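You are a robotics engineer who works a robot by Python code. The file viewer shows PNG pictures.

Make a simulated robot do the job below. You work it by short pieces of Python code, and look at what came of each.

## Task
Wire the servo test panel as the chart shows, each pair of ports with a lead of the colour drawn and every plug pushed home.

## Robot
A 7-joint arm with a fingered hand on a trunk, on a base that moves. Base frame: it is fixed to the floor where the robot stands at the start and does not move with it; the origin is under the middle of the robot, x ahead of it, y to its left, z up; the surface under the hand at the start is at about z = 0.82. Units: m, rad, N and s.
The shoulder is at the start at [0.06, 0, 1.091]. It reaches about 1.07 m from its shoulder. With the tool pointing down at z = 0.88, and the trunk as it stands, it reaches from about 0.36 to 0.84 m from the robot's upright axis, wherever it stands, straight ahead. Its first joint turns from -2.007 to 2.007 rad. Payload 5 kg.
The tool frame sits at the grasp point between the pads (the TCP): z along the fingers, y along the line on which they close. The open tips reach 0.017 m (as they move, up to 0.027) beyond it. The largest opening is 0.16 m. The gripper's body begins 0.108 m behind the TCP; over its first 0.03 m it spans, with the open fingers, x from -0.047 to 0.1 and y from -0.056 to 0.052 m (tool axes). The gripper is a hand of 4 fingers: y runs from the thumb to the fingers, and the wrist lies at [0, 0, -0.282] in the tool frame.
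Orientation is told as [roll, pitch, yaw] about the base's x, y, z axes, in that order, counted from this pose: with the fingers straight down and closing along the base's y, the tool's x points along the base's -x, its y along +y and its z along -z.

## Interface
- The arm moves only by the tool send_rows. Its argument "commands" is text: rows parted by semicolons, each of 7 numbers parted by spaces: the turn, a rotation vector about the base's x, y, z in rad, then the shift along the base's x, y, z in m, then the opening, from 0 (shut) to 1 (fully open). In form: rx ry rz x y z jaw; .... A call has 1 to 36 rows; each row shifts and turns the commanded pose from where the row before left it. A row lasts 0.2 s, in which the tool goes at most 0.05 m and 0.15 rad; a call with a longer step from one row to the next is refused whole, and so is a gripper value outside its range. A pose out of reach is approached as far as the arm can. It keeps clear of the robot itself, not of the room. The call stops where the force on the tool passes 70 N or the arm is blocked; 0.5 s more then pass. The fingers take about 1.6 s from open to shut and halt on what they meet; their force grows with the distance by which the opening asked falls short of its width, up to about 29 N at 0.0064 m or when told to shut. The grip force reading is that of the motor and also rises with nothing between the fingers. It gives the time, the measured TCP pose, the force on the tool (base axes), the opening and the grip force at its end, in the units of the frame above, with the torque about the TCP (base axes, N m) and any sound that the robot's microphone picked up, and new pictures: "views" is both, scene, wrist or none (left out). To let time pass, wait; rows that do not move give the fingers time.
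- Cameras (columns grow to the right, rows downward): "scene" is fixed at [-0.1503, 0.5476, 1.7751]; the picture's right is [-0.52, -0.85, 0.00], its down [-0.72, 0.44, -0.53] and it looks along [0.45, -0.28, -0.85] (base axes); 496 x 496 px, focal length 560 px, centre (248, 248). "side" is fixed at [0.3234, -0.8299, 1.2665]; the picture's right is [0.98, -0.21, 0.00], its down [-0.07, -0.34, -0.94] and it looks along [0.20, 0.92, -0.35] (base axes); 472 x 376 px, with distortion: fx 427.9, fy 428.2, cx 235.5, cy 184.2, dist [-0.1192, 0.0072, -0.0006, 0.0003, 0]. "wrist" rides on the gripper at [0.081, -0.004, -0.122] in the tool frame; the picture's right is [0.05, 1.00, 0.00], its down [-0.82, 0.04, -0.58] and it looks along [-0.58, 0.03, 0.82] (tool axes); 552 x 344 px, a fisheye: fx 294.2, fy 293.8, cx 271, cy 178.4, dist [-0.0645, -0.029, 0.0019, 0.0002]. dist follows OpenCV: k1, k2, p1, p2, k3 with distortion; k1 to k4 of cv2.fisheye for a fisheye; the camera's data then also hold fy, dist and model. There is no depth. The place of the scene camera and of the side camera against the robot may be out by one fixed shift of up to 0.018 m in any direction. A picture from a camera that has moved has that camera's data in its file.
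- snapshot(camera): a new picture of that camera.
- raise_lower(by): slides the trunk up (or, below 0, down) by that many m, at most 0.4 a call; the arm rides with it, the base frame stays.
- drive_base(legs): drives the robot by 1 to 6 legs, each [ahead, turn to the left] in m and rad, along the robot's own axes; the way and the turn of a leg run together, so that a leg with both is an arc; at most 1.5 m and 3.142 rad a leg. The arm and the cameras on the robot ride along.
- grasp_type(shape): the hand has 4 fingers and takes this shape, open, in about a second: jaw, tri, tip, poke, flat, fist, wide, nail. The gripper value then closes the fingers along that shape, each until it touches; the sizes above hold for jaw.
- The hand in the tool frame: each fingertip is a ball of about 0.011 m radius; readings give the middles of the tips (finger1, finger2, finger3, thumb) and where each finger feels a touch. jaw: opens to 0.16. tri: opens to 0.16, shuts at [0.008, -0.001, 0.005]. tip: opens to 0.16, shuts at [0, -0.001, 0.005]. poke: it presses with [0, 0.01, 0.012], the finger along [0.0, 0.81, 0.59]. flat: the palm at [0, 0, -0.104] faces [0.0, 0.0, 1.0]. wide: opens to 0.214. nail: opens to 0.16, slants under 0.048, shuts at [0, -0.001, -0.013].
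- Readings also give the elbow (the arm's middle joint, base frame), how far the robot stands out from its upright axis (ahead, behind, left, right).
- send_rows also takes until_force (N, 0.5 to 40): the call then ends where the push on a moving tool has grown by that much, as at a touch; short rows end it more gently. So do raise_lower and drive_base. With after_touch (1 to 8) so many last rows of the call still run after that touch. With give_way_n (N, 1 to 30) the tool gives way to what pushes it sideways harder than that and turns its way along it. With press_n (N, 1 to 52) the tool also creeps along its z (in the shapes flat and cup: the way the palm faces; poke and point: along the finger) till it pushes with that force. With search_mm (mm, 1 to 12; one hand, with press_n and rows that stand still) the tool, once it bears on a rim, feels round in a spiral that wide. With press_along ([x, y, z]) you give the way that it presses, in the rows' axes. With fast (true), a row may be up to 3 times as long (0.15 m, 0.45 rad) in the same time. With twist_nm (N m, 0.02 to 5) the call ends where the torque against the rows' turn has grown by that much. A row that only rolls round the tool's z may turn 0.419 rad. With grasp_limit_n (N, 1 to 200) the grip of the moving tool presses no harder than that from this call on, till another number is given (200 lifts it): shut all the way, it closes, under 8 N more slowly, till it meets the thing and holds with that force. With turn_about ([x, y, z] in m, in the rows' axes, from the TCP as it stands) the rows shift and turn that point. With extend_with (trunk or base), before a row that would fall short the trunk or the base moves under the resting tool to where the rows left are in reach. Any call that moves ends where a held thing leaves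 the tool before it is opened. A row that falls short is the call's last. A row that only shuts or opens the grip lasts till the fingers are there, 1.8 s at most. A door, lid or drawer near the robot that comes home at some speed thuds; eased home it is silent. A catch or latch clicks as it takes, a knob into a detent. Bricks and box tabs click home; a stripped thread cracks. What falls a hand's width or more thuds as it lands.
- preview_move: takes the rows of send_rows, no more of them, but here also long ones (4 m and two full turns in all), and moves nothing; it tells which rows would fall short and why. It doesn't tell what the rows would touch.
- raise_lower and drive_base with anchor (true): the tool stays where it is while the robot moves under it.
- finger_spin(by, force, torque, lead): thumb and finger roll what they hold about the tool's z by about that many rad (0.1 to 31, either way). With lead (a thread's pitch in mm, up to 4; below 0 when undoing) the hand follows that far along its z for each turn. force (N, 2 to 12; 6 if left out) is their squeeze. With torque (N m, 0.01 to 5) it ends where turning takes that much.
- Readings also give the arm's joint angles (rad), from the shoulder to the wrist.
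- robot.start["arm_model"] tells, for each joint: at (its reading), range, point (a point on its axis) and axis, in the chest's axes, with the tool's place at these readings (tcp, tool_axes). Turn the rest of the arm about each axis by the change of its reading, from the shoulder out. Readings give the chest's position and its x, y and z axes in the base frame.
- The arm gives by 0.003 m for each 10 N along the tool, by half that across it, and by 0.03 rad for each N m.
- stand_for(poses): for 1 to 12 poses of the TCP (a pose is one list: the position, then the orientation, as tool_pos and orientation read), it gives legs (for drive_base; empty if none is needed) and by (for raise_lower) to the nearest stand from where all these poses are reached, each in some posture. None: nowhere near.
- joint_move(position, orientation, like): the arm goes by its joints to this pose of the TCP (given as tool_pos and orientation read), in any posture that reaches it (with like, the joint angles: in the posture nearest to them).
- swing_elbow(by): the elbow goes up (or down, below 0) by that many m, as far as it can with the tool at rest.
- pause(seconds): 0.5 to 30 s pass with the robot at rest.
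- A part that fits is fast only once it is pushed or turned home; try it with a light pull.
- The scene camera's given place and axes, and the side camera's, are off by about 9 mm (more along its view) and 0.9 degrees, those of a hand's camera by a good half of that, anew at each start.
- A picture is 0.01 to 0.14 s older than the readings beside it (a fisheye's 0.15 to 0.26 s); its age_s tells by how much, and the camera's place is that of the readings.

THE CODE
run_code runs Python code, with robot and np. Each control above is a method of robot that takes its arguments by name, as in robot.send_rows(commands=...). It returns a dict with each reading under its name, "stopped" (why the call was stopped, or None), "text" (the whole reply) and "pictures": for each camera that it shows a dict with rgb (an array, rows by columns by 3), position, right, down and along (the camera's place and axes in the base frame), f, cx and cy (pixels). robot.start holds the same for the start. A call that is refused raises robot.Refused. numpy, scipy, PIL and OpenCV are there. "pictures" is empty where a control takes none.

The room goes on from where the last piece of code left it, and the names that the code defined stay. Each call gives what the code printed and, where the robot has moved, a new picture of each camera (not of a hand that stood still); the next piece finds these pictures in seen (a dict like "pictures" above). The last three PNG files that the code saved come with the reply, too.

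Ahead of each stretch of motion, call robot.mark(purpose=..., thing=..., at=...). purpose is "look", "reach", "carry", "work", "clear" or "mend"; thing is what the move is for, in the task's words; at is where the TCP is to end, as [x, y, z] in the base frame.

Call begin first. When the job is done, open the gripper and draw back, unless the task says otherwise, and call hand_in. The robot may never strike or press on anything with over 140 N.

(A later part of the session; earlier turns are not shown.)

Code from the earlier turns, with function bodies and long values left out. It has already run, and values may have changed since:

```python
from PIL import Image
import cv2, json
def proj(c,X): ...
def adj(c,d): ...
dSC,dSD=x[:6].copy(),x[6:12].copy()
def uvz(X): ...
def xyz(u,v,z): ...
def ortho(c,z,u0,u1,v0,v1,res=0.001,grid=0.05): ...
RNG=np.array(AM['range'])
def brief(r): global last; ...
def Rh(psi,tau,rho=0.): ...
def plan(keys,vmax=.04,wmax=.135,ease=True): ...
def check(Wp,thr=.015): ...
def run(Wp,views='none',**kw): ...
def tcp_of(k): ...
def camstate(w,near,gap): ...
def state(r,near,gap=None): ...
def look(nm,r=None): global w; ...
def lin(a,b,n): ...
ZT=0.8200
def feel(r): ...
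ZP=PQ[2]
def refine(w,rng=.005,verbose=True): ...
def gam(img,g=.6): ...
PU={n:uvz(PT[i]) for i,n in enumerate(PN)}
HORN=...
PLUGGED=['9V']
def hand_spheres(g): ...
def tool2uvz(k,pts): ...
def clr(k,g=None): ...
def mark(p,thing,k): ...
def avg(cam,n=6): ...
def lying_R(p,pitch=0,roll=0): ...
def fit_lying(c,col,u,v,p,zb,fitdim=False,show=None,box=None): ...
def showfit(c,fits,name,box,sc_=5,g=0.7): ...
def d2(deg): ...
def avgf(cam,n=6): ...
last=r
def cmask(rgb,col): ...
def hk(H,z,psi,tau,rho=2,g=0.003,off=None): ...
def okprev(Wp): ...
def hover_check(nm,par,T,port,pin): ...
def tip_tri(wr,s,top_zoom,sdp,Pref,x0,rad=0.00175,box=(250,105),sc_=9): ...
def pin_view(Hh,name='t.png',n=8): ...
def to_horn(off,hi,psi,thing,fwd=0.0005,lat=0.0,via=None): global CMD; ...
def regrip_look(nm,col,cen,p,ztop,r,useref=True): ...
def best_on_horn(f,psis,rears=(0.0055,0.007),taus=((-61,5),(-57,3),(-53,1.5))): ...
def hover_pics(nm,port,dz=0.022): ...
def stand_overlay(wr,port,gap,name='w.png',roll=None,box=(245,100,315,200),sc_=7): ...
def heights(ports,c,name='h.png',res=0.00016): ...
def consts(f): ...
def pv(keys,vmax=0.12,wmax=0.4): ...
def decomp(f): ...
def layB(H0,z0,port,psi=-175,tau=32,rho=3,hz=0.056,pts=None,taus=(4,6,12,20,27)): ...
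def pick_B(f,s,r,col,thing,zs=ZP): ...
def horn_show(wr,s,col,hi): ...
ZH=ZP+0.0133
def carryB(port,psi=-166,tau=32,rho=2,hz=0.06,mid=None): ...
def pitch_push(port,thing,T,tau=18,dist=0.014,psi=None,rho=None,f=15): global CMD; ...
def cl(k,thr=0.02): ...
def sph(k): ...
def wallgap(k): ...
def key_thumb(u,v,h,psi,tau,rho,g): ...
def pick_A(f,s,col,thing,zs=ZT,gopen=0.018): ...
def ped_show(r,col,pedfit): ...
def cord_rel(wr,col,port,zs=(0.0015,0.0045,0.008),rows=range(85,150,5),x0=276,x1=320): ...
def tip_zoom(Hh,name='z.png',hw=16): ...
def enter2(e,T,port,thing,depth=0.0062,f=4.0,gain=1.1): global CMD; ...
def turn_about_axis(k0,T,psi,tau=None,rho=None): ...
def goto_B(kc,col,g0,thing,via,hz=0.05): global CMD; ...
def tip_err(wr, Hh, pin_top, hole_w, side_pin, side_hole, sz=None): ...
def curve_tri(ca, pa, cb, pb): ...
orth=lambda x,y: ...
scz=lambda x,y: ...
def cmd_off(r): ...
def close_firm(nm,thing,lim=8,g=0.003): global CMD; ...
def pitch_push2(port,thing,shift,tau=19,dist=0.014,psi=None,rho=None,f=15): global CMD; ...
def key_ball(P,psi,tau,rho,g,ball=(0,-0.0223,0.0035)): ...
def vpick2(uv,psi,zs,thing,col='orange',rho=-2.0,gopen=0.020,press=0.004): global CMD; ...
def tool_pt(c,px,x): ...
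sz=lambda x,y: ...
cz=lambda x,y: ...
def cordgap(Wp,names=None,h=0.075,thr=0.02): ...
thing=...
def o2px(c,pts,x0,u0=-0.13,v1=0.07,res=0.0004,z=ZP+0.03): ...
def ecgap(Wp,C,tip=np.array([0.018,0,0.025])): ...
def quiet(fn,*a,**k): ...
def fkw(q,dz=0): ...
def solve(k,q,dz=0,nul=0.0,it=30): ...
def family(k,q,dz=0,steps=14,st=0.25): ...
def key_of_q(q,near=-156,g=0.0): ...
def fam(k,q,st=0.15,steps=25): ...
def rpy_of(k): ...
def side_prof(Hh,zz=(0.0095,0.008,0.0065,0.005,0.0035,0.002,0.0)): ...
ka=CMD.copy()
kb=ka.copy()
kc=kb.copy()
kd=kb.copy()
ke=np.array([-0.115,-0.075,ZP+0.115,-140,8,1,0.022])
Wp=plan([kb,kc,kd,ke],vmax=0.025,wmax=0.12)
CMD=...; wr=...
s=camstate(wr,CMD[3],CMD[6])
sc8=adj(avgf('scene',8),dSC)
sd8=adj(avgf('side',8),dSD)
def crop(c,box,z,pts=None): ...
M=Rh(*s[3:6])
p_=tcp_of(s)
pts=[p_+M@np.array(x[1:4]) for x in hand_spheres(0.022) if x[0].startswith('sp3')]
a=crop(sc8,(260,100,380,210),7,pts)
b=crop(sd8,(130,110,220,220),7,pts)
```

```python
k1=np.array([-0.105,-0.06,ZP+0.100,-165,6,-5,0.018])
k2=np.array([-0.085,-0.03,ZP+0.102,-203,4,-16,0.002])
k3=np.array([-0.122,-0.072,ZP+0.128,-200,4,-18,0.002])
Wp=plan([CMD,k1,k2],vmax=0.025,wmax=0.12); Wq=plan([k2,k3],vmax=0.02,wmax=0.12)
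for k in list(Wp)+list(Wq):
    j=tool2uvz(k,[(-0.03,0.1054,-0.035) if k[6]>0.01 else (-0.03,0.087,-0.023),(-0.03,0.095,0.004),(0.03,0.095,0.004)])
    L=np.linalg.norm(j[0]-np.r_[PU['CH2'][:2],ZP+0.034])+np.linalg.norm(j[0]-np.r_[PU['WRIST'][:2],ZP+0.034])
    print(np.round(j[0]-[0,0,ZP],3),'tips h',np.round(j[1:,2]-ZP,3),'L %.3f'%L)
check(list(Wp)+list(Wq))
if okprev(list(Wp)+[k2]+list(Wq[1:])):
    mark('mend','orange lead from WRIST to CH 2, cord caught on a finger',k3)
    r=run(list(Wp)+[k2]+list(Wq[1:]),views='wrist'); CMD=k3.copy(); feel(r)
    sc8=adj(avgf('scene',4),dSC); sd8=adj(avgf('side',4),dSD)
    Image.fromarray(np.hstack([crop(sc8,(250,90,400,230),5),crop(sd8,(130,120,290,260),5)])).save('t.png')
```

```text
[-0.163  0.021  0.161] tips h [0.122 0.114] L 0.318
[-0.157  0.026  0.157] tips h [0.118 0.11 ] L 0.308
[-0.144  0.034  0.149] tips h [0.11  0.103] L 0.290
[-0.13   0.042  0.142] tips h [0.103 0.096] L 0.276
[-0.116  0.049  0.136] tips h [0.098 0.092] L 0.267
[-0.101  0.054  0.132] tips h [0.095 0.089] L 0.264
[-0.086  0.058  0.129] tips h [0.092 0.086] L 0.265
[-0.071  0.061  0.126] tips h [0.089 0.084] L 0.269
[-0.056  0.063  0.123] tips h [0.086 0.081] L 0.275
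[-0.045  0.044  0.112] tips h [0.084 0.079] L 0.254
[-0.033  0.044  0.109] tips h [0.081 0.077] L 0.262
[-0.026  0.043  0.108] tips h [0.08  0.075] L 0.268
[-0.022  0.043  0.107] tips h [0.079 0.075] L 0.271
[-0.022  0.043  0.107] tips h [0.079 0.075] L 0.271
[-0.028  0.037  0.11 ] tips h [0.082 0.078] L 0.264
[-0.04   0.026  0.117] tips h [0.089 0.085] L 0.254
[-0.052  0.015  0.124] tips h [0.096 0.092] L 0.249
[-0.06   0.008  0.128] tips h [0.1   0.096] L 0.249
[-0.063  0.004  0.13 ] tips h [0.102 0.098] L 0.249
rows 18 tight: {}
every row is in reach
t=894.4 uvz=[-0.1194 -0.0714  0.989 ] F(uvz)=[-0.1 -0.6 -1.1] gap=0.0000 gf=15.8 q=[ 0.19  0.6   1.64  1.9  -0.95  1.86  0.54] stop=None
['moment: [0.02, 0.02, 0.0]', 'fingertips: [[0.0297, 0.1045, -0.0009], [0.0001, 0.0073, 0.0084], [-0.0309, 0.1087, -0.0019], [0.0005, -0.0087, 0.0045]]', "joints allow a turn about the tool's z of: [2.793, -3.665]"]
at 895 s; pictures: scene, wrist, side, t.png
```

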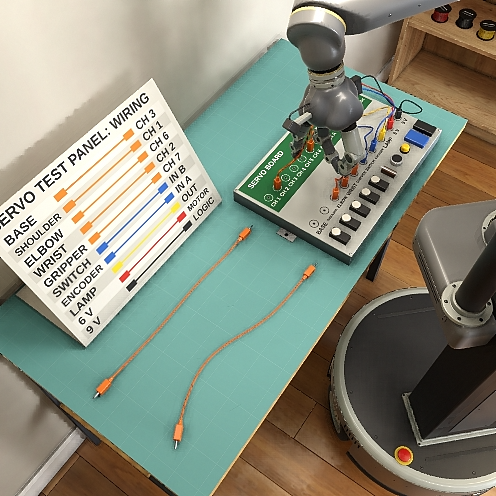

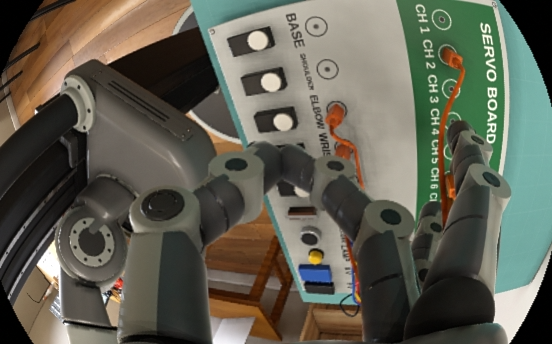

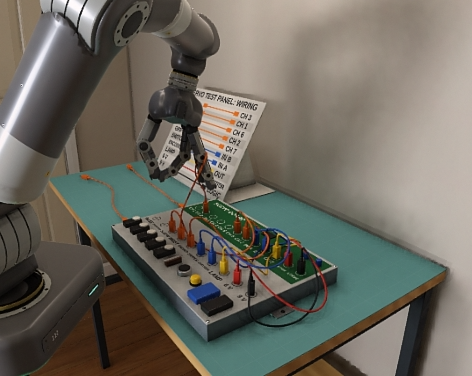

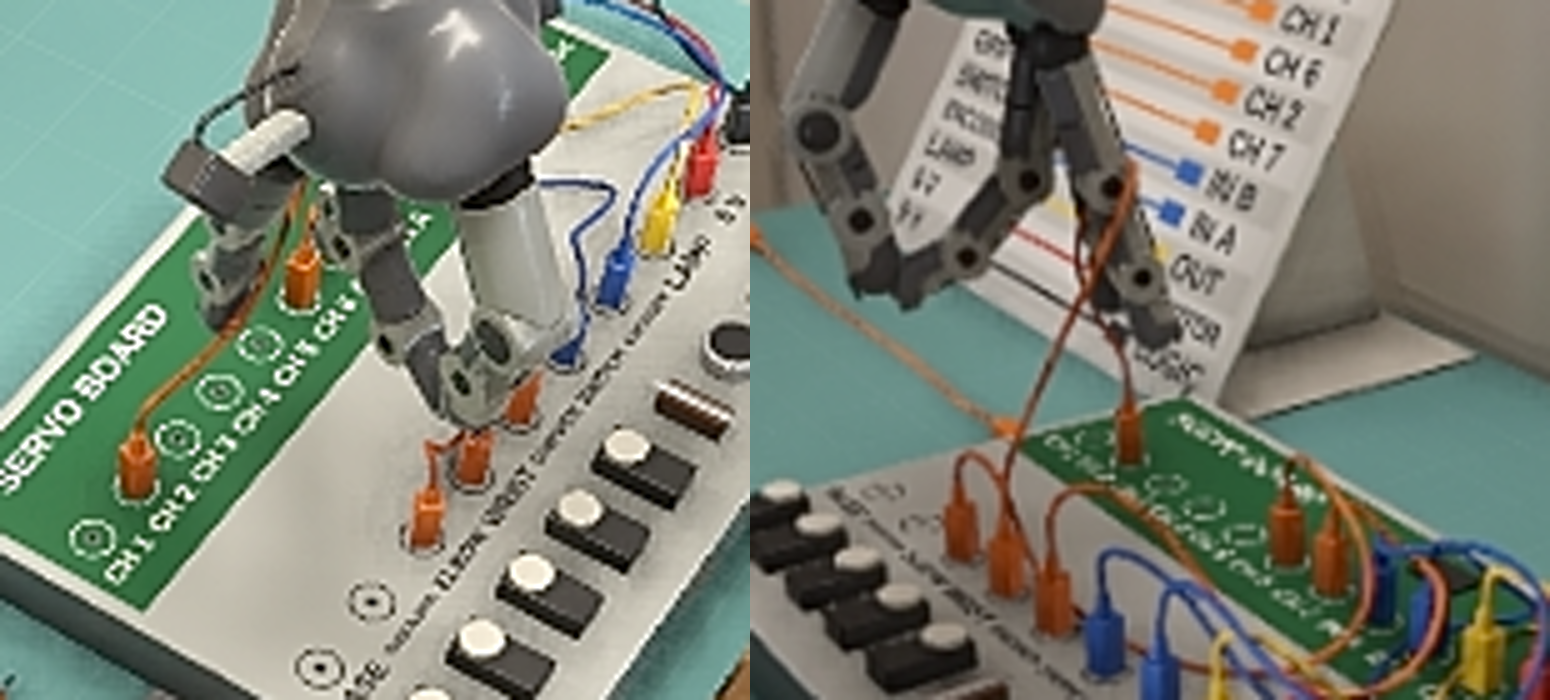

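```python
SP3=np.array([-0.03,0.107,-0.002]); KN=np.array([-0.03,0.078,-0.063])
def key_sp3(P_,psi,tau,rho,g=0.002):
    k=np.array([0,0,0,psi,tau,rho,g],float); k[:3]=np.array(P_)-tool2uvz(k,[SP3])[0]; return k
print(tool2uvz(CMD,[SP3,KN])-[0,0,ZP])
k1=key_sp3([-0.045,0.022,ZP+0.112],-200,-14,-33); k2=key_sp3([-0.035,0.040,ZP+0.15],-200,-18,-36); k3=key_sp3([-0.03,0.048,ZP+0.195],-200,-18,-36)
Wp=plan([CMD,k1,k2,k3],vmax=0.008,wmax=0.07)
for k in Wp[::2]:
    j=tool2uvz(k,[SP3,KN]); L=[np.linalg.norm(x-np.r_[PU['CH2'][:2],ZP+0.034])+np.linalg.norm(x-np.r_[PU['WRIST'][:2],ZP+0.034]) for x in j]
    print(np.round(k-[0,0,ZP,0,0,0,0],3),np.round((j[0]-j[1])/np.linalg.norm(j[0]-j[1]),2),np.round(L,3))
check(Wp); print(wallgap(k3))
if okprev(Wp):
    mark('mend','orange lead from WRIST to CH 2, cord caught on a finger',k3)
    r=run(list(Wp),views='wrist',until_force=3); CMD=k3.copy(); feel(r)
    if r['stopped']: CMD=state(r,-200,0.002); CMD[:3]+=cmd_off(r)
    sc8=adj(avgf('scene',4),dSC); sd8=adj(avgf('side',4),dSD)
    Image.fromarray(np.hstack([crop(sc8,(250,90,400,230),5),crop(sd8,(130,120,290,260),5)])).save('t.png')
```

```text
[[-0.0575  0.0156  0.1037]
 [-0.0645  0.0088  0.1705]]
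[  -0.122   -0.072    0.128 -200.       4.     -18.       0.002] [ 0.1   0.1  -0.99] [0.219 0.316]
[  -0.12    -0.071    0.13  -200.      -0.462  -21.826    0.002] [ 0.01  0.06 -1.  ] [0.21  0.309]
[  -0.116   -0.066    0.141 -200.      -6.306  -26.766    0.002] [-0.1   0.01 -0.99] [0.212 0.315]
[  -0.111   -0.059    0.154 -200.     -10.391  -30.133    0.002] [-0.18 -0.01 -0.98] [0.223 0.33 ]
[  -0.107   -0.052    0.168 -200.     -13.396  -32.53     0.002] [-0.23 -0.03 -0.97] [0.238 0.349]
[  -0.102   -0.045    0.181 -200.     -15.54   -34.172    0.002] [-0.27 -0.04 -0.96] [0.256 0.37 ]
[  -0.099   -0.038    0.194 -200.     -16.958  -35.23     0.002] [-0.3  -0.05 -0.95] [0.277 0.393]
[  -0.095   -0.031    0.208 -200.     -17.849  -35.889    0.002] [-0.31 -0.05 -0.95] [0.3   0.419]
[  -0.093   -0.027    0.223 -200.     -18.     -36.       0.002] [-0.32 -0.05 -0.95] [0.326 0.447]
[  -0.091   -0.023    0.238 -200.     -18.     -36.       0.002] [-0.32 -0.05 -0.95] [0.352 0.475]
[  -0.089   -0.021    0.253 -200.     -18.     -36.       0.002] [-0.32 -0.05 -0.95] [0.379 0.504]
[  -0.089   -0.021    0.26  -200.     -18.     -36.       0.002] [-0.32 -0.05 -0.95] [0.391 0.517]
rows 22 tight: {}
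(np.float64(188.5), 'wr')
every row is in reach
t=903.3 uvz=[-0.0857 -0.0201  1.1202] F(uvz)=[-0.4 -0.   0.8] gap=0.0000 gf=16.2 q=[ 0.27  0.78  1.66  1.51 -0.87  2.22  0.3 ] stop=None
['moment: [0.01, 0.01, -0.01]', 'fingertips: [[0.0302, 0.1111, -0.0048], [0.0, 0.0088, 0.007], [-0.0302, 0.1111, -0.0049], [0.0001, -0.0091, 0.0035]]', "joints allow a turn about the tool's z of: [3.316, -3.491]"]
at 904 s; pictures: scene, wrist, side, t.png
```

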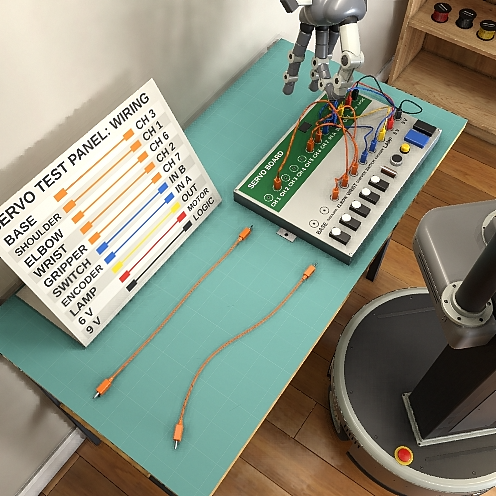

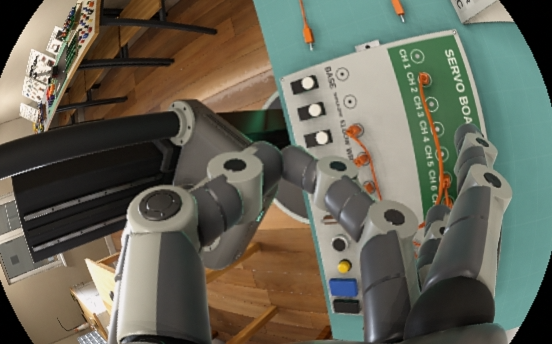

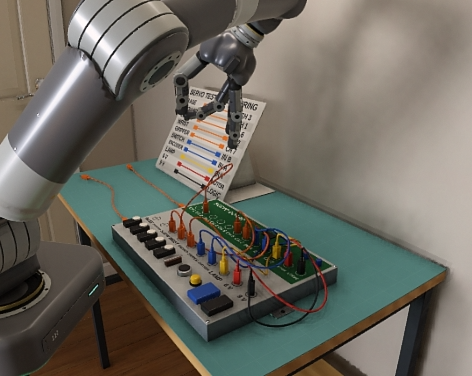

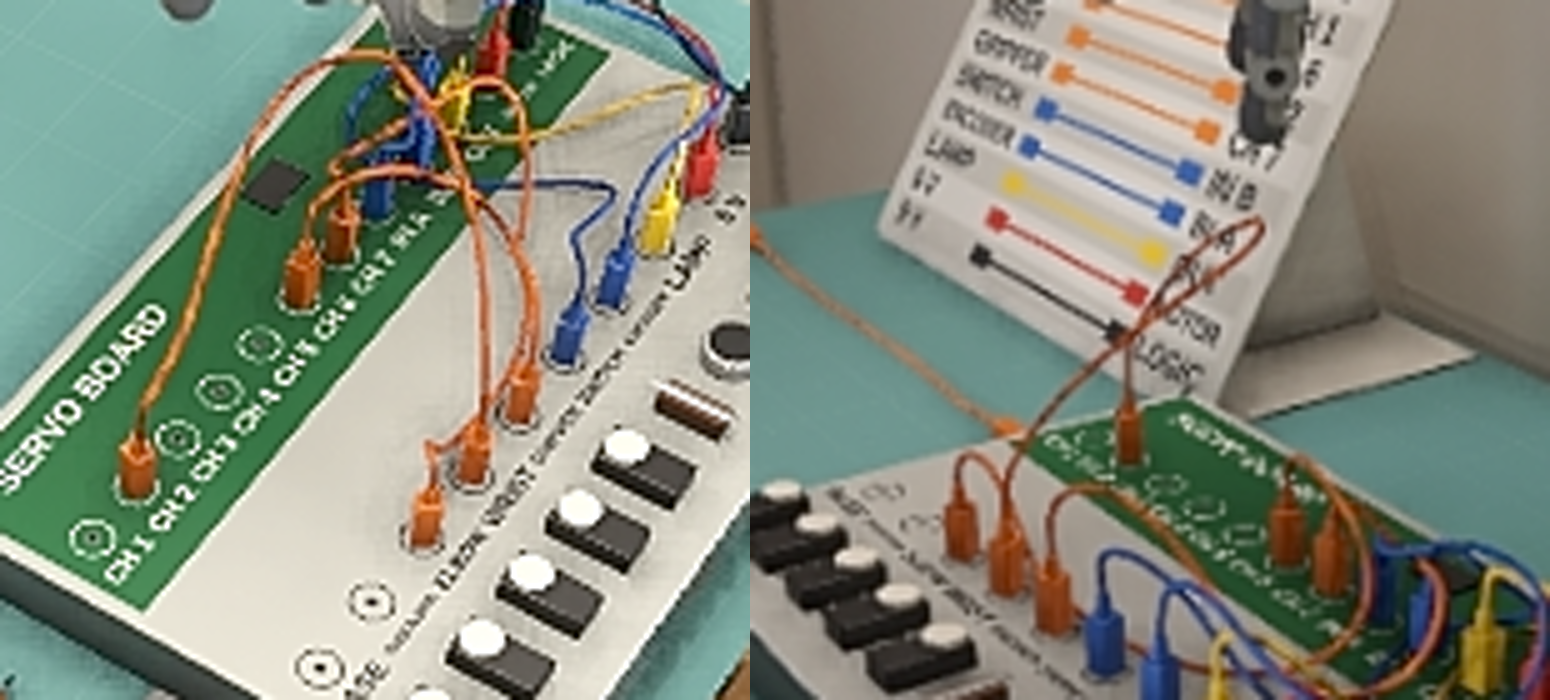

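```python
sd8=adj(avgf('side',8),dSD); sc8=adj(avgf('scene',6),dSC)
Image.fromarray(heights(['ELBOW','WRIST','GRIPPER','SWITCH','CH2','CH6','CH7'],sd8)).save('h.png')
pS=np.array([(142,420),(160,380),(185,320),(210,250),(240,170),(280,90),(330,57),(380,55),(420,100),(455,170),(478,250),(485,330),(483,410)])/5-0.5+[250,90]
pD=(np.array([(1128,390),(1128,350),(1140,320),(1170,285),(1210,248),(1245,220),(1262,222),(1255,245),(1215,280),(1160,320),(1100,365),(1045,415),(1015,460),(1006,510)])-[750,0])/5-0.5+[130,120]
curve_tri(sc8,pS,sd8,pD)
for nm,g0 in (('o1R',(-0.263,-0.106,-2)),('o1L',(-0.66,-0.092,-148)),('o2R',(-0.262,0.052,-3)),('o2L',(-0.673,0.067,178))):
    print(nm,fit_lying(sc8,'orange',*g0,ZT))
```

```text
[277.9 173.5] [([-141.0, 54.0, 45.0], np.float64(0.2)), ([-148.0, 50.0, 53.0], np.float64(0.3))]
[281.5 165.5] [([-133.0, 51.0, 64.0], np.float64(0.1)), ([-134.0, 51.0, 64.0], np.float64(0.4))]
[286.5 153.5] [([-117.0, 51.0, 85.0], np.float64(0.1)), ([-113.0, 54.0, 80.0], np.float64(0.5))]
[291.5 139.5] [([-96.0, 54.0, 106.0], np.float64(0.2)), ([-90.0, 58.0, 98.0], np.float64(0.1))]
[297.5 123.5] [([-71.0, 58.0, 128.0], np.float64(0.0)), ([-64.0, 62.0, 119.0], np.float64(0.1))]
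[305.5 107.5] [([-41.0, 60.0, 146.0], np.float64(0.1))]
[315.5 100.9] [([-21.0, 49.0, 153.0], np.float64(0.6))]
[325.5 100.5] [([-12.0, 32.0, 158.0], np.float64(0.3)), ([-5.0, 35.0, 151.0], np.float64(0.1))]
[333.5 109.5] [([-13.0, 11.0, 146.0], np.float64(0.0)), ([-6.0, 15.0, 138.0], np.float64(0.0))]
[340.5 123.5] [([-18.0, -11.0, 125.0], np.float64(0.1)), ([-15.0, -10.0, 121.0], np.float64(0.3))]
[345.1 139.5] [([-29.0, -32.0, 100.0], np.float64(0.2))]
[346.5 155.5] [([-44.0, -48.0, 76.0], np.float64(0.0))]
[346.1 171.5] [([-53.0, -58.0, 42.0], np.float64(0.1))]
o1R (array([-0.2624, -0.1051, -3.6222,  0.024 ,  0.012 ]), 0.12618010618441297)
o1L (array([  -0.6591,   -0.0905, -152.8848,    0.024 ,    0.012 ]), 0.1227802394288315)
o2R (array([-0.2624,  0.053 , -2.175 ,  0.024 ,  0.012 ]), 0.10003263953770093)
o2L (array([ -0.6741,   0.0678, 179.0109,   0.024 ,   0.012 ]), 0.10167448278546719)
at 908 s; pictures: h.png
```

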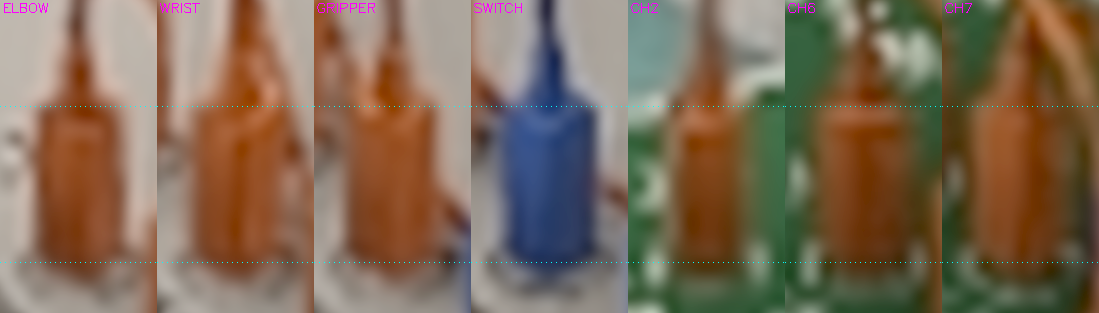

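```python
def cl_with(k,extra,thr=0.016):
    old=list(PLUGGED); PLUGGED.extend(extra)
    try: o={n:v for n,v in cl(k,thr).items() if not n.endswith(('panel','servos'))}
    finally: PLUGGED[:]=old
    return o
hc=HORN[0][:2]
print('horn, SHOULDER+CH1+CH3 plugged')
for psi in (-92,-98,-104):
    for tau in (-57,-50): print(psi,tau,cl_with(np.array([*(hc-0.005*d2(psi)),ZH+0.0066,psi,tau,2,0.0146]),['SHOULDER','CH1','CH3']))
print('horn, BASE+CH1+CH3 plugged')
for psi in (-85,-75,-65,-55):
    k=np.array([*(hc-0.005*d2(psi)),ZH+0.0066,psi,-57,2,0.0146]); print(psi,cl_with(k,['BASE','CH1','CH3']),clr(k))
print('CH3')
for psi in (-150,-158,-165,-198,-205):
    for h,tau,rho in ((0.026,48,5),(0.0175,24,3)):
        k=np.array([*PU['CH3'][:2],ZP+h,psi,tau,rho,0.003]); print(psi,tau,cl(k,0.014),'| with CH1',cl_with(k,['CH1']))
print('CH1')
for psi in (-170,-185,-200):
    for h,tau,rho in ((0.026,48,2),(0.0175,24,2)):
        k=np.array([*PU['CH1'][:2],ZP+h,psi,tau,rho,0.003]); print(psi,tau,cl(k,0.02))
```

```text
horn, SHOULDER+CH1+CH3 plugged
-92 -57 {'thd/SHOULDER': 6, 'thk/ELBOW': 4, 'thk/SHOULDER': 3, 'box/CH1': 10}
-92 -50 {'thd/SHOULDER': 8, 'thk/ELBOW': 8, 'thk/SHOULDER': 7}
-98 -57 {'thd/SHOULDER': 10, 'thk/ELBOW': 1, 'thk/SHOULDER': 7, 'box/CH2': 12, 'box/CH1': 15}
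-98 -50 {'thd/SHOULDER': 11, 'thk/ELBOW': 6, 'thk/SHOULDER': 10}
-104 -57 {'thd/SHOULDER': 13, 'thk/ELBOW': 0, 'thk/SHOULDER': 11, 'box/CH2': 14}
-104 -50 {'thd/SHOULDER': 15, 'thk/ELBOW': 7, 'thk/SHOULDER': 15}
horn, BASE+CH1+CH3 plugged
-85 {'thd/BASE': 16, 'thk/ELBOW': 9, 'box/CH1': 11} {'th': (0.1, 0), 'fi': (-0.5, 0), 'nail': (3.2, 0), 'sp': (-3.0, 0)}
-75 {'thd/BASE': 9} {'th': (-1.1, 0), 'fi': (-0.5, 0), 'nail': (3.2, 0), 'sp': (-3.0, 0)}
-65 {'thd/BASE': 2} {'th': (-1.8, 0), 'fi': (-0.5, 0), 'nail': (3.2, 0), 'sp': (-3.0, 0)}
-55 {'thd/BASE': -5, 'thk/BASE': 11} {'th': (-1.5, 0), 'fi': (-0.5, 0), 'nail': (3.2, 0), 'sp': (-3.0, 0)}
CH3
-150 48 {'fing/CH2': 11, 'f2d/CH2': 6, 'sp1/panel': 3} | with CH1 {'fing/CH2': 11, 'f2d/CH2': 6}
-150 24 {'fing/panel': 9, 'fing/CH2': 11, 'thumb/panel': 7, 'f2d/CH2': 8, 'sp1/panel': 1} | with CH1 {'fing/CH2': 11, 'f2d/CH2': 8}
-158 48 {'fing/CH2': 13, 'f2d/CH2': 9, 'sp1/panel': 7} | with CH1 {'fing/CH2': 13, 'f2d/CH2': 9}
-158 24 {'fing/panel': 9, 'fing/CH2': 13, 'thumb/panel': 7, 'f2d/CH2': 12, 'sp1/panel': 3} | with CH1 {'fing/CH2': 13, 'f2d/CH2': 12}
-165 48 {'f2d/CH2': 12, 'sp1/panel': 11} | with CH1 {'fing/CH2': 15, 'f2d/CH2': 12}
-165 24 {'fing/panel': 9, 'thumb/panel': 7, 'sp1/panel': 8} | with CH1 {'fing/CH2': 15, 'f2d/CH2': 15}
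-198 48 {'thd/CH2': 7} | with CH1 {'thumb/CH2': 14, 'thd/CH2': 7}
-198 24 {'fing/panel': 9, 'thumb/panel': 7, 'thd/CH2': 10} | with CH1 {'thumb/CH2': 14, 'thd/CH2': 10}
-205 48 {'thumb/CH2': 12, 'thd/CH2': 4} | with CH1 {'thumb/CH2': 12, 'thd/CH2': 4}
-205 24 {'fing/panel': 9, 'thumb/panel': 7, 'thumb/CH2': 12, 'thd/CH2': 7} | with CH1 {'thumb/CH2': 12, 'thd/CH2': 7}
CH1
-170 48 {'fing/panel': 17, 'fing/CH2': 20, 'thumb/panel': 16, 'thumb/CH2': 15, 'sp1/panel': 12, 'sp1/chart': 13}
-170 24 {'fing/panel': 8, 'fing/CH2': 19, 'thumb/panel': 7, 'thumb/CH2': 15, 'sp1/panel': 15, 'sp1/chart': 14}
-185 48 {'fing/panel': 17, 'fing/CH2': 16, 'thumb/panel': 16, 'thumb/CH2': 20, 'sp1/panel': 16}
-185 24 {'fing/panel': 8, 'fing/CH2': 16, 'thumb/panel': 7, 'thumb/CH2': 19, 'sp1/panel': 17, 'sp1/chart': 18}
-200 48 {'fing/panel': 17, 'fing/CH2': 12, 'thumb/panel': 16, 'sp1/panel': 16}
-200 24 {'fing/panel': 8, 'fing/CH2': 12, 'thumb/panel': 7, 'sp1/panel': 19}
at 908 s; pictures: none, as the robot has not moved
```

```python
thing='orange lead for CH 3, first plug'
fA=np.array([-0.2624,-0.1051,-3.6]); ped=np.array([-0.2624,0.053,-2.2])
kh=np.array([fA[0],fA[1],ZT+0.05,fA[2],0,-1.5,0.021])
ks=[CMD.copy(),np.array([-0.18,-0.04,ZP+0.235,-150,-6,-18,0.012]),np.array([-0.265,-0.07,ZP+0.15,-75,0,-4,0.021]),np.array([-0.268,-0.10,ZP+0.065,-18,0,-1.5,0.021]),kh]
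Wp=plan(ks,vmax=0.04,wmax=0.14); check(Wp); cordgap(Wp)
kp=kh.copy(); kp[2]=ZT+0.012; kq=np.array([ped[0],ped[1],ZT+0.03,ped[2],0,-1.5,0.007]); kr=np.array([ped[0]-0.006,ped[1],ZT+0.0177,ped[2],-62,8,0.015])
print(cl(kp),cl(kq),cl(kr))
print(okprev(Wp), okprev([CMD]+ks[1:]+[kp,kq,(kq+kr)/2,kr]))
```

```text
rows 28 tight: {}
cords: {}
{'fing/table': 1, 'thumb/table': 2, 'f2d/table': 17} {'fing/table': 19, 'sp1/table': 18, 'sp3/table': 18} {'fing/table': 9, 'thumb/table': 4, 'f2d/table': 18, 'thd/table': 10, 'thk/table': 18, 'sp3/table': 5, 'sp3d/table': 12}
every row is in reach
would fall short: row 8 (row 8: joint 7 at its end (1 is at the shoulder); short by 0.005 m and 0.244 rad; another posture of the arm reaches the last pose; with extend_with the robot looks for a place from which the rows are in reach)
True False
at 910 s; pictures: scene, wrist, side
```

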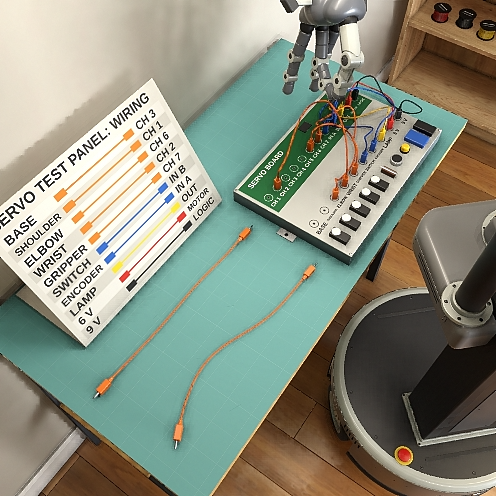

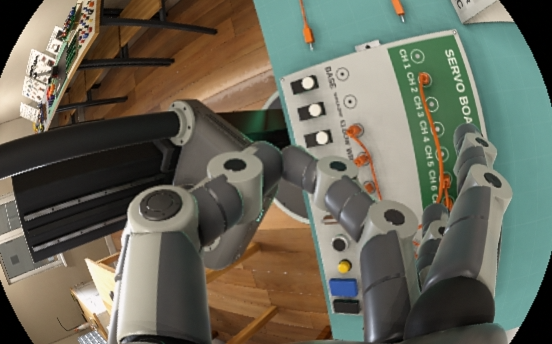

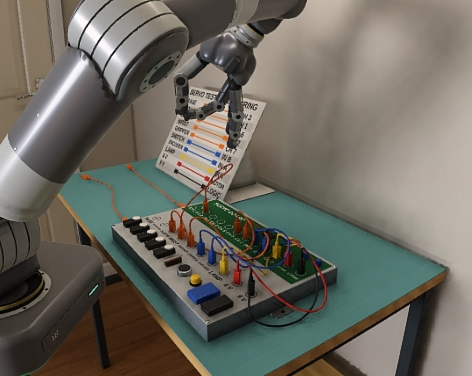

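```python
print(last['joint angles'],[l for l in last['text'].split('\n') if l.startswith(('elbow','chest pos'))])
for dz in (-0.10,0.0):
    for nm,k in (('pick',kp),('pitched',kr)):
        print(dz,nm)
        q,n0=solve(k,np.array([-0.6,0.9,0.2,1.4,-0.3,1.3,-2.0]),dz,it=80); out=[q]
        for sg in (1,-1):
            qq=q.copy(); n=n0*sg
            for i in range(9):
                qq,n2=solve(k,qq+0.4*n,dz,it=8); n=n2*np.sign(n2@n); out.append(qq.copy())
        for qq in sorted(out,key=lambda x:x[2])[::2]:
            print('  ',np.round(qq,2),np.round(uvz(fkw(qq,dz)[2][3]),2),'ok' if np.all((qq>RNG[:,0])&(qq<RNG[:,1])) else '--')
```

```text
[0.271, 0.78, 1.655, 1.513, -0.874, 2.215, 0.295] ['elbow: [0.2989, -0.355, 1.2672]', 'chest position: [0.0079, -0.1999, 0.9932]']
-0.1 pick
   [-2.74  0.74 -1.53  2.2   0.51  1.25 -3.48] [-0.26 -0.47  1.28] --
   [-2.61  0.38 -1.23  2.2   0.2   0.98 -3.05] [-0.16 -0.42  1.35] --
   [-2.21  0.2  -0.75  2.2  -0.07  0.91 -2.76] [-0.1  -0.37  1.36] --
   [-1.69  0.15 -0.18  2.2  -0.22  0.9  -2.61] [-0.07 -0.35  1.37] ok
   [-1.15  0.16  0.38  2.2  -0.35  0.9  -2.5 ] [-0.05 -0.33  1.37] ok
   [-0.65  0.24  0.94  2.2  -0.55  0.93 -2.33] [-0.01 -0.3   1.36] ok
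   [-0.35  0.49  1.36  2.2  -0.93  1.08 -2.07] [ 0.05 -0.23  1.33] ok
   [-0.29  0.88  1.6   2.2  -1.41  1.43 -1.88] [ 0.11 -0.14  1.24] ok
   [-0.34  1.28  1.78  2.2  -1.86  1.91 -1.91] [ 0.13 -0.07  1.11] ok
   [-0.43  1.6   1.92  2.2  -2.31  2.4  -2.13] [ 0.1  -0.04  1.  ] ok
-0.1 pitched
   [-2.06  1.83 -2.01  1.   -0.7   3.18 -4.87] [-0.35 -0.27  0.91] --
   [-2.09  1.75 -1.84  1.   -0.41  2.74 -4.38] [-0.36 -0.28  0.93] --
   [-2.1   1.51 -1.4   1.   -0.52  2.43 -3.92] [-0.36 -0.28  1.01] --
   [-1.98  1.26 -0.87  1.   -0.87  2.33 -3.57] [-0.34 -0.25  1.09] --
   [-1.88  1.17 -0.59  1.   -1.09  2.36 -3.45] [-0.31 -0.22  1.11] --
   [-1.76  1.12 -0.32  1.   -1.33  2.42 -3.38] [-0.29 -0.2   1.13] --
   [-1.64  1.1  -0.06  1.   -1.58  2.53 -3.36] [-0.27 -0.17  1.13] --
   [-1.53  1.1   0.17  1.   -1.84  2.67 -3.39] [-0.24 -0.15  1.13] --
   [-1.44  1.12  0.35  1.   -2.11  2.84 -3.48] [-0.23 -0.13  1.13] --
   [-1.4   1.14  0.45  1.   -2.38  3.04 -3.65] [-0.22 -0.12  1.12] --
0.0 pick
   [-2.62  1.01 -1.37  2.26  0.88  1.24 -3.71] [-0.33 -0.46  1.29] --
   [-2.44  0.64 -1.06  2.26  0.66  0.84 -3.34] [-0.25 -0.4   1.39] --
   [-2.11  0.44 -0.66  2.26  0.31  0.65 -2.95] [-0.18 -0.34  1.43] --
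   [-1.7   0.37 -0.2   2.26 -0.04  0.59 -2.61] [-0.13 -0.3   1.44] ok
   [-1.26  0.37  0.28  2.26 -0.39  0.6  -2.3 ] [-0.09 -0.26  1.44] ok
   [-0.86  0.47  0.73  2.26 -0.78  0.69 -2.  ] [-0.04 -0.22  1.42] ok
   [-0.55  0.7   1.13  2.26 -1.23  0.93 -1.76] [ 0.03 -0.15  1.38] ok
   [-0.4   1.07  1.4   2.26 -1.67  1.35 -1.7 ] [ 0.1  -0.09  1.27] ok
   [-0.37  1.46  1.59  2.26 -2.08  1.85 -1.83] [ 0.13 -0.05  1.14] ok
   [-0.4   1.78  1.74  2.26 -2.52  2.34 -2.11] [ 0.11 -0.05  1.02] ok
0.0 pitched
   [-2.03  1.98 -2.04  0.93 -0.44  3.12 -4.67] [-0.33 -0.26  0.95] --
   [-2.07  1.88 -1.82  0.93 -0.2   2.68 -4.19] [-0.34 -0.27  0.98] --
   [-2.07  1.65 -1.35  0.93 -0.35  2.35 -3.75] [-0.35 -0.27  1.05] --
   [-1.95  1.42 -0.82  0.93 -0.73  2.22 -3.41] [-0.34 -0.23  1.13] --
   [-1.74  1.29 -0.29  0.93 -1.21  2.29 -3.21] [-0.3  -0.18  1.16] --
   [-1.62  1.27 -0.03  0.93 -1.47  2.38 -3.17] [-0.28 -0.16  1.17] --
   [-1.51  1.28  0.21  0.93 -1.74  2.5  -3.17] [-0.25 -0.13  1.17] --
   [-1.42  1.31  0.41  0.93 -2.01  2.65 -3.23] [-0.23 -0.11  1.16] --
   [-1.36  1.34  0.57  0.93 -2.3   2.83 -3.35] [-0.22 -0.1   1.15] --
   [-1.32  1.36  0.66  0.93 -2.56  3.03 -3.52] [-0.21 -0.09  1.14] --
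at 910 s; pictures: none, as the robot has not moved
```

```python
def best_q7(k,dz):
    q,n0=solve(k,np.array([-1.7,1.25,-0.2,1.0,-1.3,2.3,-3.1]),dz,it=60); out=[q]
    for sg in (1,-1):
        qq=q.copy(); n=n0*sg
        for i in range(8):
            qq,n2=solve(k,qq+0.2*n,dz,it=6); n=n2*np.sign(n2@n); out.append(qq.copy())
    out=[x for x in out if np.all((x[:6]>RNG[:6,0])&(x[:6]<RNG[:6,1]))]
    return max(out,key=lambda x:x[6]) if out else None
for dz in (-0.1,0.0,0.12):
    for (u,v) in ((-0.268,0.053),(-0.268,-0.105),(-0.325,-0.01)):
        row=[]
        for psi in (-2,-12,-22):
            for tau,rho in ((-62,8),(-55,7)):
                b=best_q7(np.array([u,v,ZT+0.0177,psi,tau,rho,0.015]),dz); row.append('  --  ' if b is None else '%6.2f'%b[6])
        print(dz,u,v,' '.join(row))
```

```text
-0.1 -0.268 0.053  -3.35  -3.17  -3.63  -3.29   --    -3.53
-0.1 -0.268 -0.105  -2.83  -2.67  -2.83  -2.63  -2.81  -2.57
-0.1 -0.325 -0.01  -3.40  -3.15   --    -3.25   --     --  
0.0 -0.268 0.053  -3.16  -2.97  -3.37  -3.06   --    -3.19
0.0 -0.268 -0.105  -2.62  -2.47  -2.61  -2.43  -2.57  -2.36
0.0 -0.325 -0.01  -3.17  -2.93  -3.38  -2.99   --    -3.05
0.12 -0.268 0.053  -3.10  -2.87   --    -2.98   --    -3.21
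0.12 -0.268 -0.105  -2.50  -2.34  -2.49  -2.31  -2.46  -2.26
0.12 -0.325 -0.01  -3.11  -2.82   --    -2.90   --    -3.00
at 910 s; pictures: none, as the robot has not moved
```

```python
fA=np.array([-0.2624,0.053,-2.2]); ped=np.array([-0.2624,-0.1051,-3.6])
kh=np.array([fA[0],fA[1],ZT+0.05,fA[2],0,-1.5,0.021])
mark('reach',thing,kh)
r=robot.raise_lower(by=0.10,anchor=True); brief(r); off=cmd_off(r); print(off); CMD[:3]+=off
ks=[CMD.copy(),np.array([-0.18,-0.02,ZP+0.235,-150,-6,-18,0.012]),np.array([-0.26,0.0,ZP+0.15,-75,0,-4,0.021]),np.array([-0.266,0.045,ZP+0.065,-18,0,-1.5,0.021]),kh]
Wp=plan(ks,vmax=0.04,wmax=0.14); check(Wp,0.03); cordgap(Wp)
kp=kh.copy(); kp[2]=ZT+0.012; kq=np.array([ped[0],ped[1],ZT+0.03,-7,0,-1.5,0.007]); kr=np.array([ped[0]-0.006,ped[1],ZT+0.0177,-7,-62,6,0.015])
print(cl(kp),cl(kq),cl(kr))
print(okprev(Wp), okprev(list(Wp[::3])+[kp]+list(lin(kp,kq,4))[1:]+list(lin(kq,kr,10))[1:]))
```

```text
t=912.0 uvz=[-0.0855 -0.02    1.1198] F(uvz)=[-0.6  0.2  0.8] gap=0.0000 gf=15.9 q=[ 0.29  0.88  1.59  1.7  -0.82  1.94  0.4 ] stop=None
[ 0.0002 -0.0002 -0.0006]
rows 28 tight: {}
cords: {}
{'fing/table': 1, 'thumb/table': 2, 'f2d/table': 17, 'sp1/table': 16, 'sp3/table': 16} {'fing/table': 19, 'sp1/table': 20, 'sp3/table': 18} {'fing/table': 8, 'thumb/table': 4, 'f2d/table': 16, 'thd/table': 11, 'sp3d/table': 11, 'sp3k/table': 19}
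every row is in reach
every row is in reach
True True
at 912 s; pictures: scene, wrist, side
```

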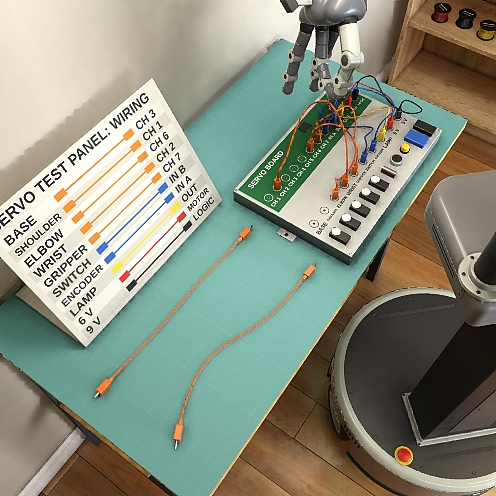

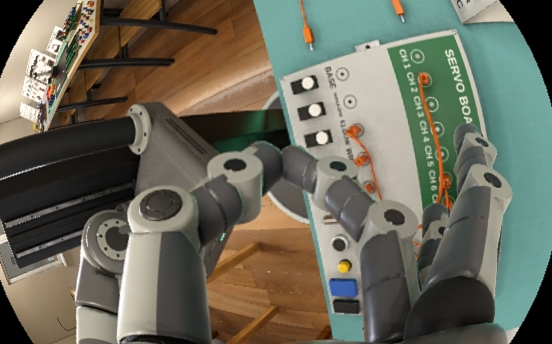

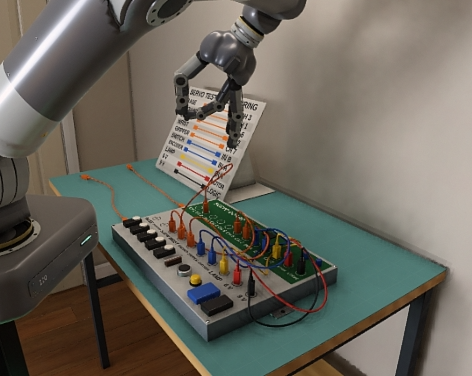

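```python
mark('reach',thing,kh)
r=run(list(Wp)+[kh],views='wrist'); CMD=kh.copy(); feel(r)
if not r['stopped']:
    w=look('A',r); wr,ob=refine(w); s=camstate(w,CMD[3],CMD[6]); print(s,camstate(wr,CMD[3],CMD[6]),state(r,CMD[3]))
    f,er=fit_lying(w,'orange',*fA,ZT); print(f,er)
    showfit(w,[[xyz(f[0],f[1],ZT+0.006),lying_R(f[2])]],'w.png',(190,60,370,205),4)
```

```text
t=918.8 uvz=[-0.2623  0.0547  0.8739] F(uvz)=[0.1 0.6 0. ] gap=0.0182 gf=0.1 q=[-0.41  1.13  1.38  1.83 -1.65  1.54 -2.2 ] stop=None
['moment: [0.04, -0.03, 0.01]', 'fingertips: [[0.0291, 0.1246, -0.0145], [0.0, 0.0209, 0.0068], [-0.03, 0.125, -0.015], [-0.0001, -0.0215, 0.0051]]', "joints allow a turn about the tool's z of: [5.76, -0.698]"]
rings ['BASE'] d [-0.7  0.2  0.4  0.   0.5 -0.2] rms 0.01
[-0.2615  0.0552  0.8695 -2.2411 -0.082  -1.1733  0.021 ] [-0.262   0.0546  0.8699 -2.252  -0.0695 -1.1479  0.021 ] [-0.2611  0.0545  0.8689 -2.3186 -0.1719 -1.3178  0.0182]
[-0.2621  0.0525 -2.6917  0.024   0.012 ] 0.10141568052935479
at 919 s; pictures: scene, wrist, side, w.png
```

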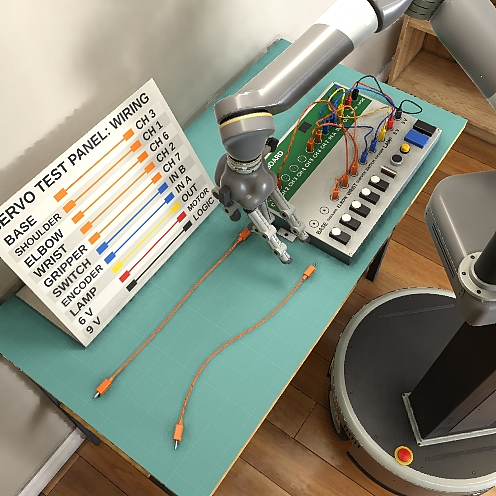

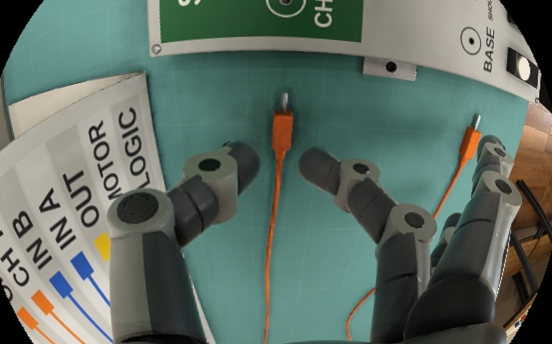

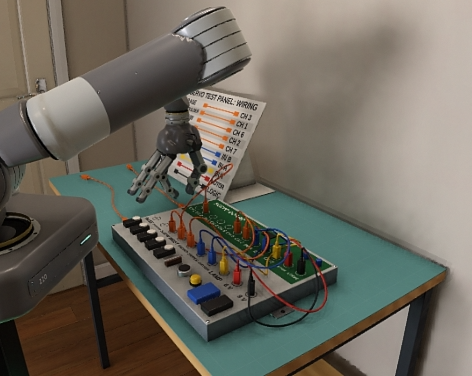

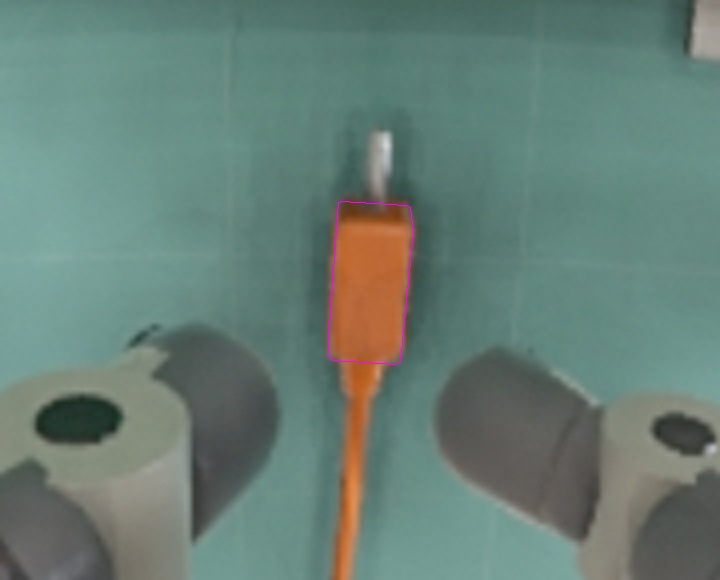

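```python
fp,er=fit_lying(w,'orange',*ped,ZT); print('ped',fp,er)
def tip_pick(f,s,zs,thing,psi=None,rho=-2.2,gopen=0.0195,purpose='reach',k=0.5):
    global CMD
    psi=f[2]+360*np.round((CMD[3]-f[2])/360) if psi is None else psi
    uv=f[:2]+0.0003*d2(psi)-k*(s[:2]-CMD[:2])
    k1=np.array([uv[0],uv[1],zs+0.023,psi,0,rho,gopen]); k2=k1.copy(); k2[2]=zs+0.0112
    k3=k2.copy(); k3[2]=zs+0.0119; k3[6]=0.005
    Wp=list(plan([CMD,k1,k2],vmax=0.011,wmax=0.1))
    if not okprev(Wp): return None
    mark(purpose,thing,k2)
    r=run(Wp+[k2,k3,k3,k3,k3,k3,k3],views='none',grasp_limit_n=6); CMD=k3.copy(); feel(r)
    w=look('g',r); s=camstate(w,CMD[3],CMD[6]); print(s,state(r,CMD[3]),CMD)
    fg,er=fit_lying(w,'orange',s[0],s[1],psi,s[2]-0.0135); print(fg,er)
    off=np.array([(fg[:2]-s[:2])@d2(s[3]),(fg[:2]-s[:2])@d2(s[3]+90),(fg[2]-s[3]+180)%360-180]); print('off',off)
    showfit(w,[[xyz(fg[0],fg[1],s[2]-0.0135+0.006),lying_R(fg[2])]],'w.png',(210,95,350,205),5)
    return r,off
r,off=tip_pick(f,s,ZT,thing)
```

```text
ped [-0.2618 -0.1052 -5.7868  0.024   0.012 ] 0.10182255273116939
every row is in reach
t=921.9 uvz=[-0.2633  0.0517  0.8384] F(uvz)=[-0.5 -0.7  1.7] gap=0.0101 gf=6.4 q=[-0.42  1.19  1.34  1.86 -1.73  1.49 -2.12] stop=None
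['moment: [0.01, -0.01, -0.02]', 'fingertips: [[0.0299, 0.1042, -0.0006], [0.0009, 0.0148, 0.0052], [-0.0298, 0.1058, -0.0009], [0.0001, -0.0154, 0.0038]]', 'touch: [-, [0.0002, 0.0082, 0.0079], -, [0.0, -0.0057, 0.0064]]', "joints allow a turn about the tool's z of: [5.585, -0.873]"]
[-0.2625  0.0516  0.8339 -2.7357  0.0237 -2.1712  0.005 ] [-0.2621  0.0516  0.8334 -2.7831  0.0573 -2.1199  0.0101] [-0.2622  0.0514  0.8319 -2.6917  0.     -2.2     0.005 ]
[-0.2632  0.0504 -2.7082  0.024   0.012 ] 0.21695007457037274
off [-0.0006 -0.0013  0.0275]
at 922 s; pictures: scene, wrist, side, w.png
```

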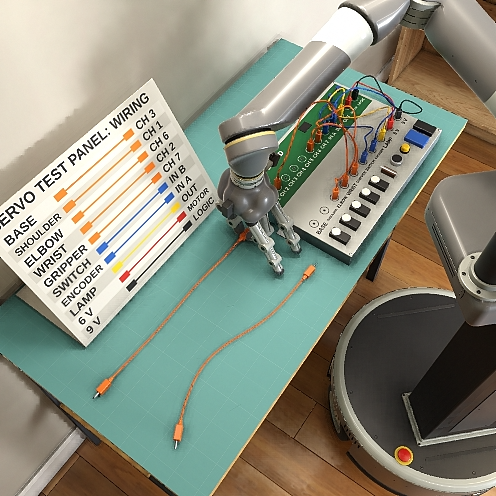

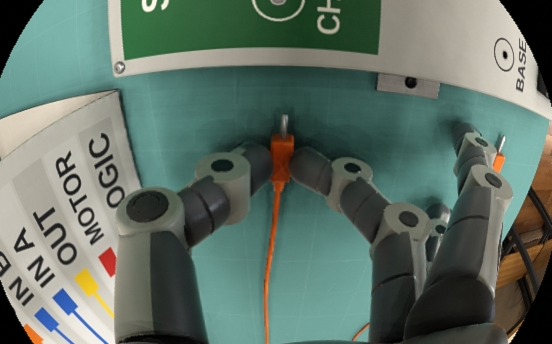

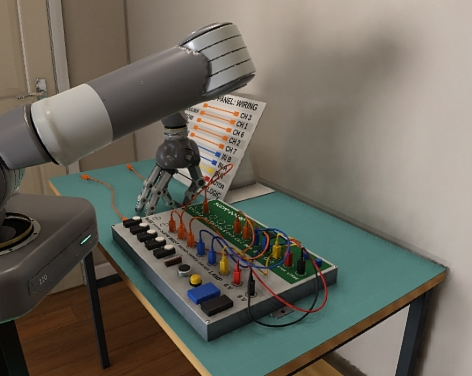

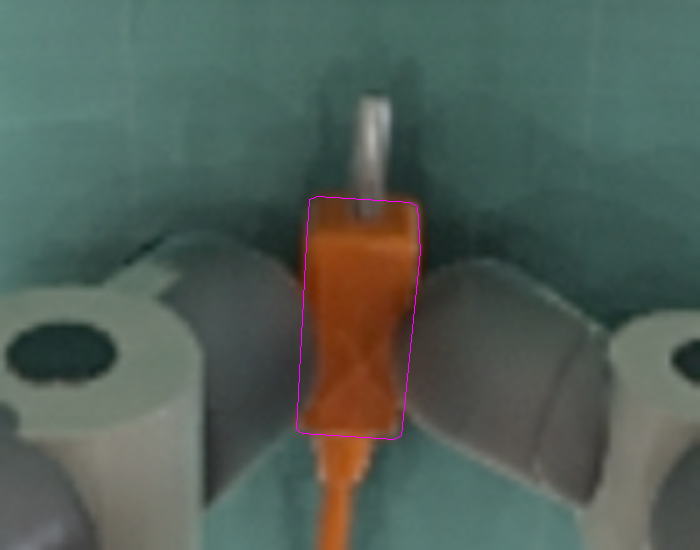

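```python
ped=np.array([-0.2620,-0.1052,-4.5]); psi=-7.0; g=CMD[6]
cen=ped[:2]+0.0015*d2(ped[2]); uv=cen-off[0]*d2(psi)-off[1]*d2(psi+90)
k1=CMD.copy(); k1[2]+=0.007
h=ZT+0.012+0.0137+0.004
ks=[CMD.copy(),k1,np.array([-0.264,0.025,h+0.001,-5,0,-1.5,g]),np.array([-0.262,-0.05,h+0.002,-11,0,-1,g]),np.array([uv[0]+0.008,uv[1]-0.012,h+0.001,-11,0,-1,g]),np.array([uv[0],uv[1],h,psi,0,-1,g])]
Wp=list(plan(ks[:5],vmax=0.018,wmax=0.12))+list(plan(ks[4:],vmax=0.008))[1:]; check(Wp)
if okprev(Wp):
    mark('carry',thing,ks[-1])
    r=run(Wp+[ks[-1]],views='wrist',grasp_limit_n=6); CMD=ks[-1].copy(); feel(r)
    if r['stopped']: CMD=state(r,-7,g)
    w,s,fc=ped_show(r,'orange',ped)
```

```text
rows 16 tight: {'fing/table': (1, 0), 'thumb/table': (2, 0), 'sp1/table': (-1, 0), 'sp3/table': (-1, 0)}
every row is in reach
t=925.4 uvz=[-0.2614 -0.1028  0.8558] F(uvz)=[ 0.3 -0.4 -0.1] gap=0.0101 gf=5.8 q=[-0.36  1.14  1.49  2.24 -1.71  1.48 -1.7 ] stop=None
['moment: [-0.01, -0.01, -0.02]', 'fingertips: [[0.0299, 0.0949, 0.0047], [0.0009, 0.0148, 0.0052], [-0.03, 0.0962, 0.0043], [0.0001, -0.0154, 0.0038]]', 'touch: [-, [0.0006, 0.0064, 0.0056], -, [-0.0005, -0.005, 0.0066]]', "joints allow a turn about the tool's z of: [5.236, -1.222]"]
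[-0.2605 -0.1038  0.8509 -6.9545 -0.0858 -0.6924  0.005 ] [-0.2602 -0.1031  0.8508 -6.961  -0.2292 -0.6302  0.0101] [-0.2597 -0.1041  0.8497 -7.      0.     -1.      0.005 ]
[-0.2593 -0.1051 -5.4918  0.024   0.012 ] 0.2534462326078002
at 925 s; pictures: scene, wrist, side, w.png, w2.png
```

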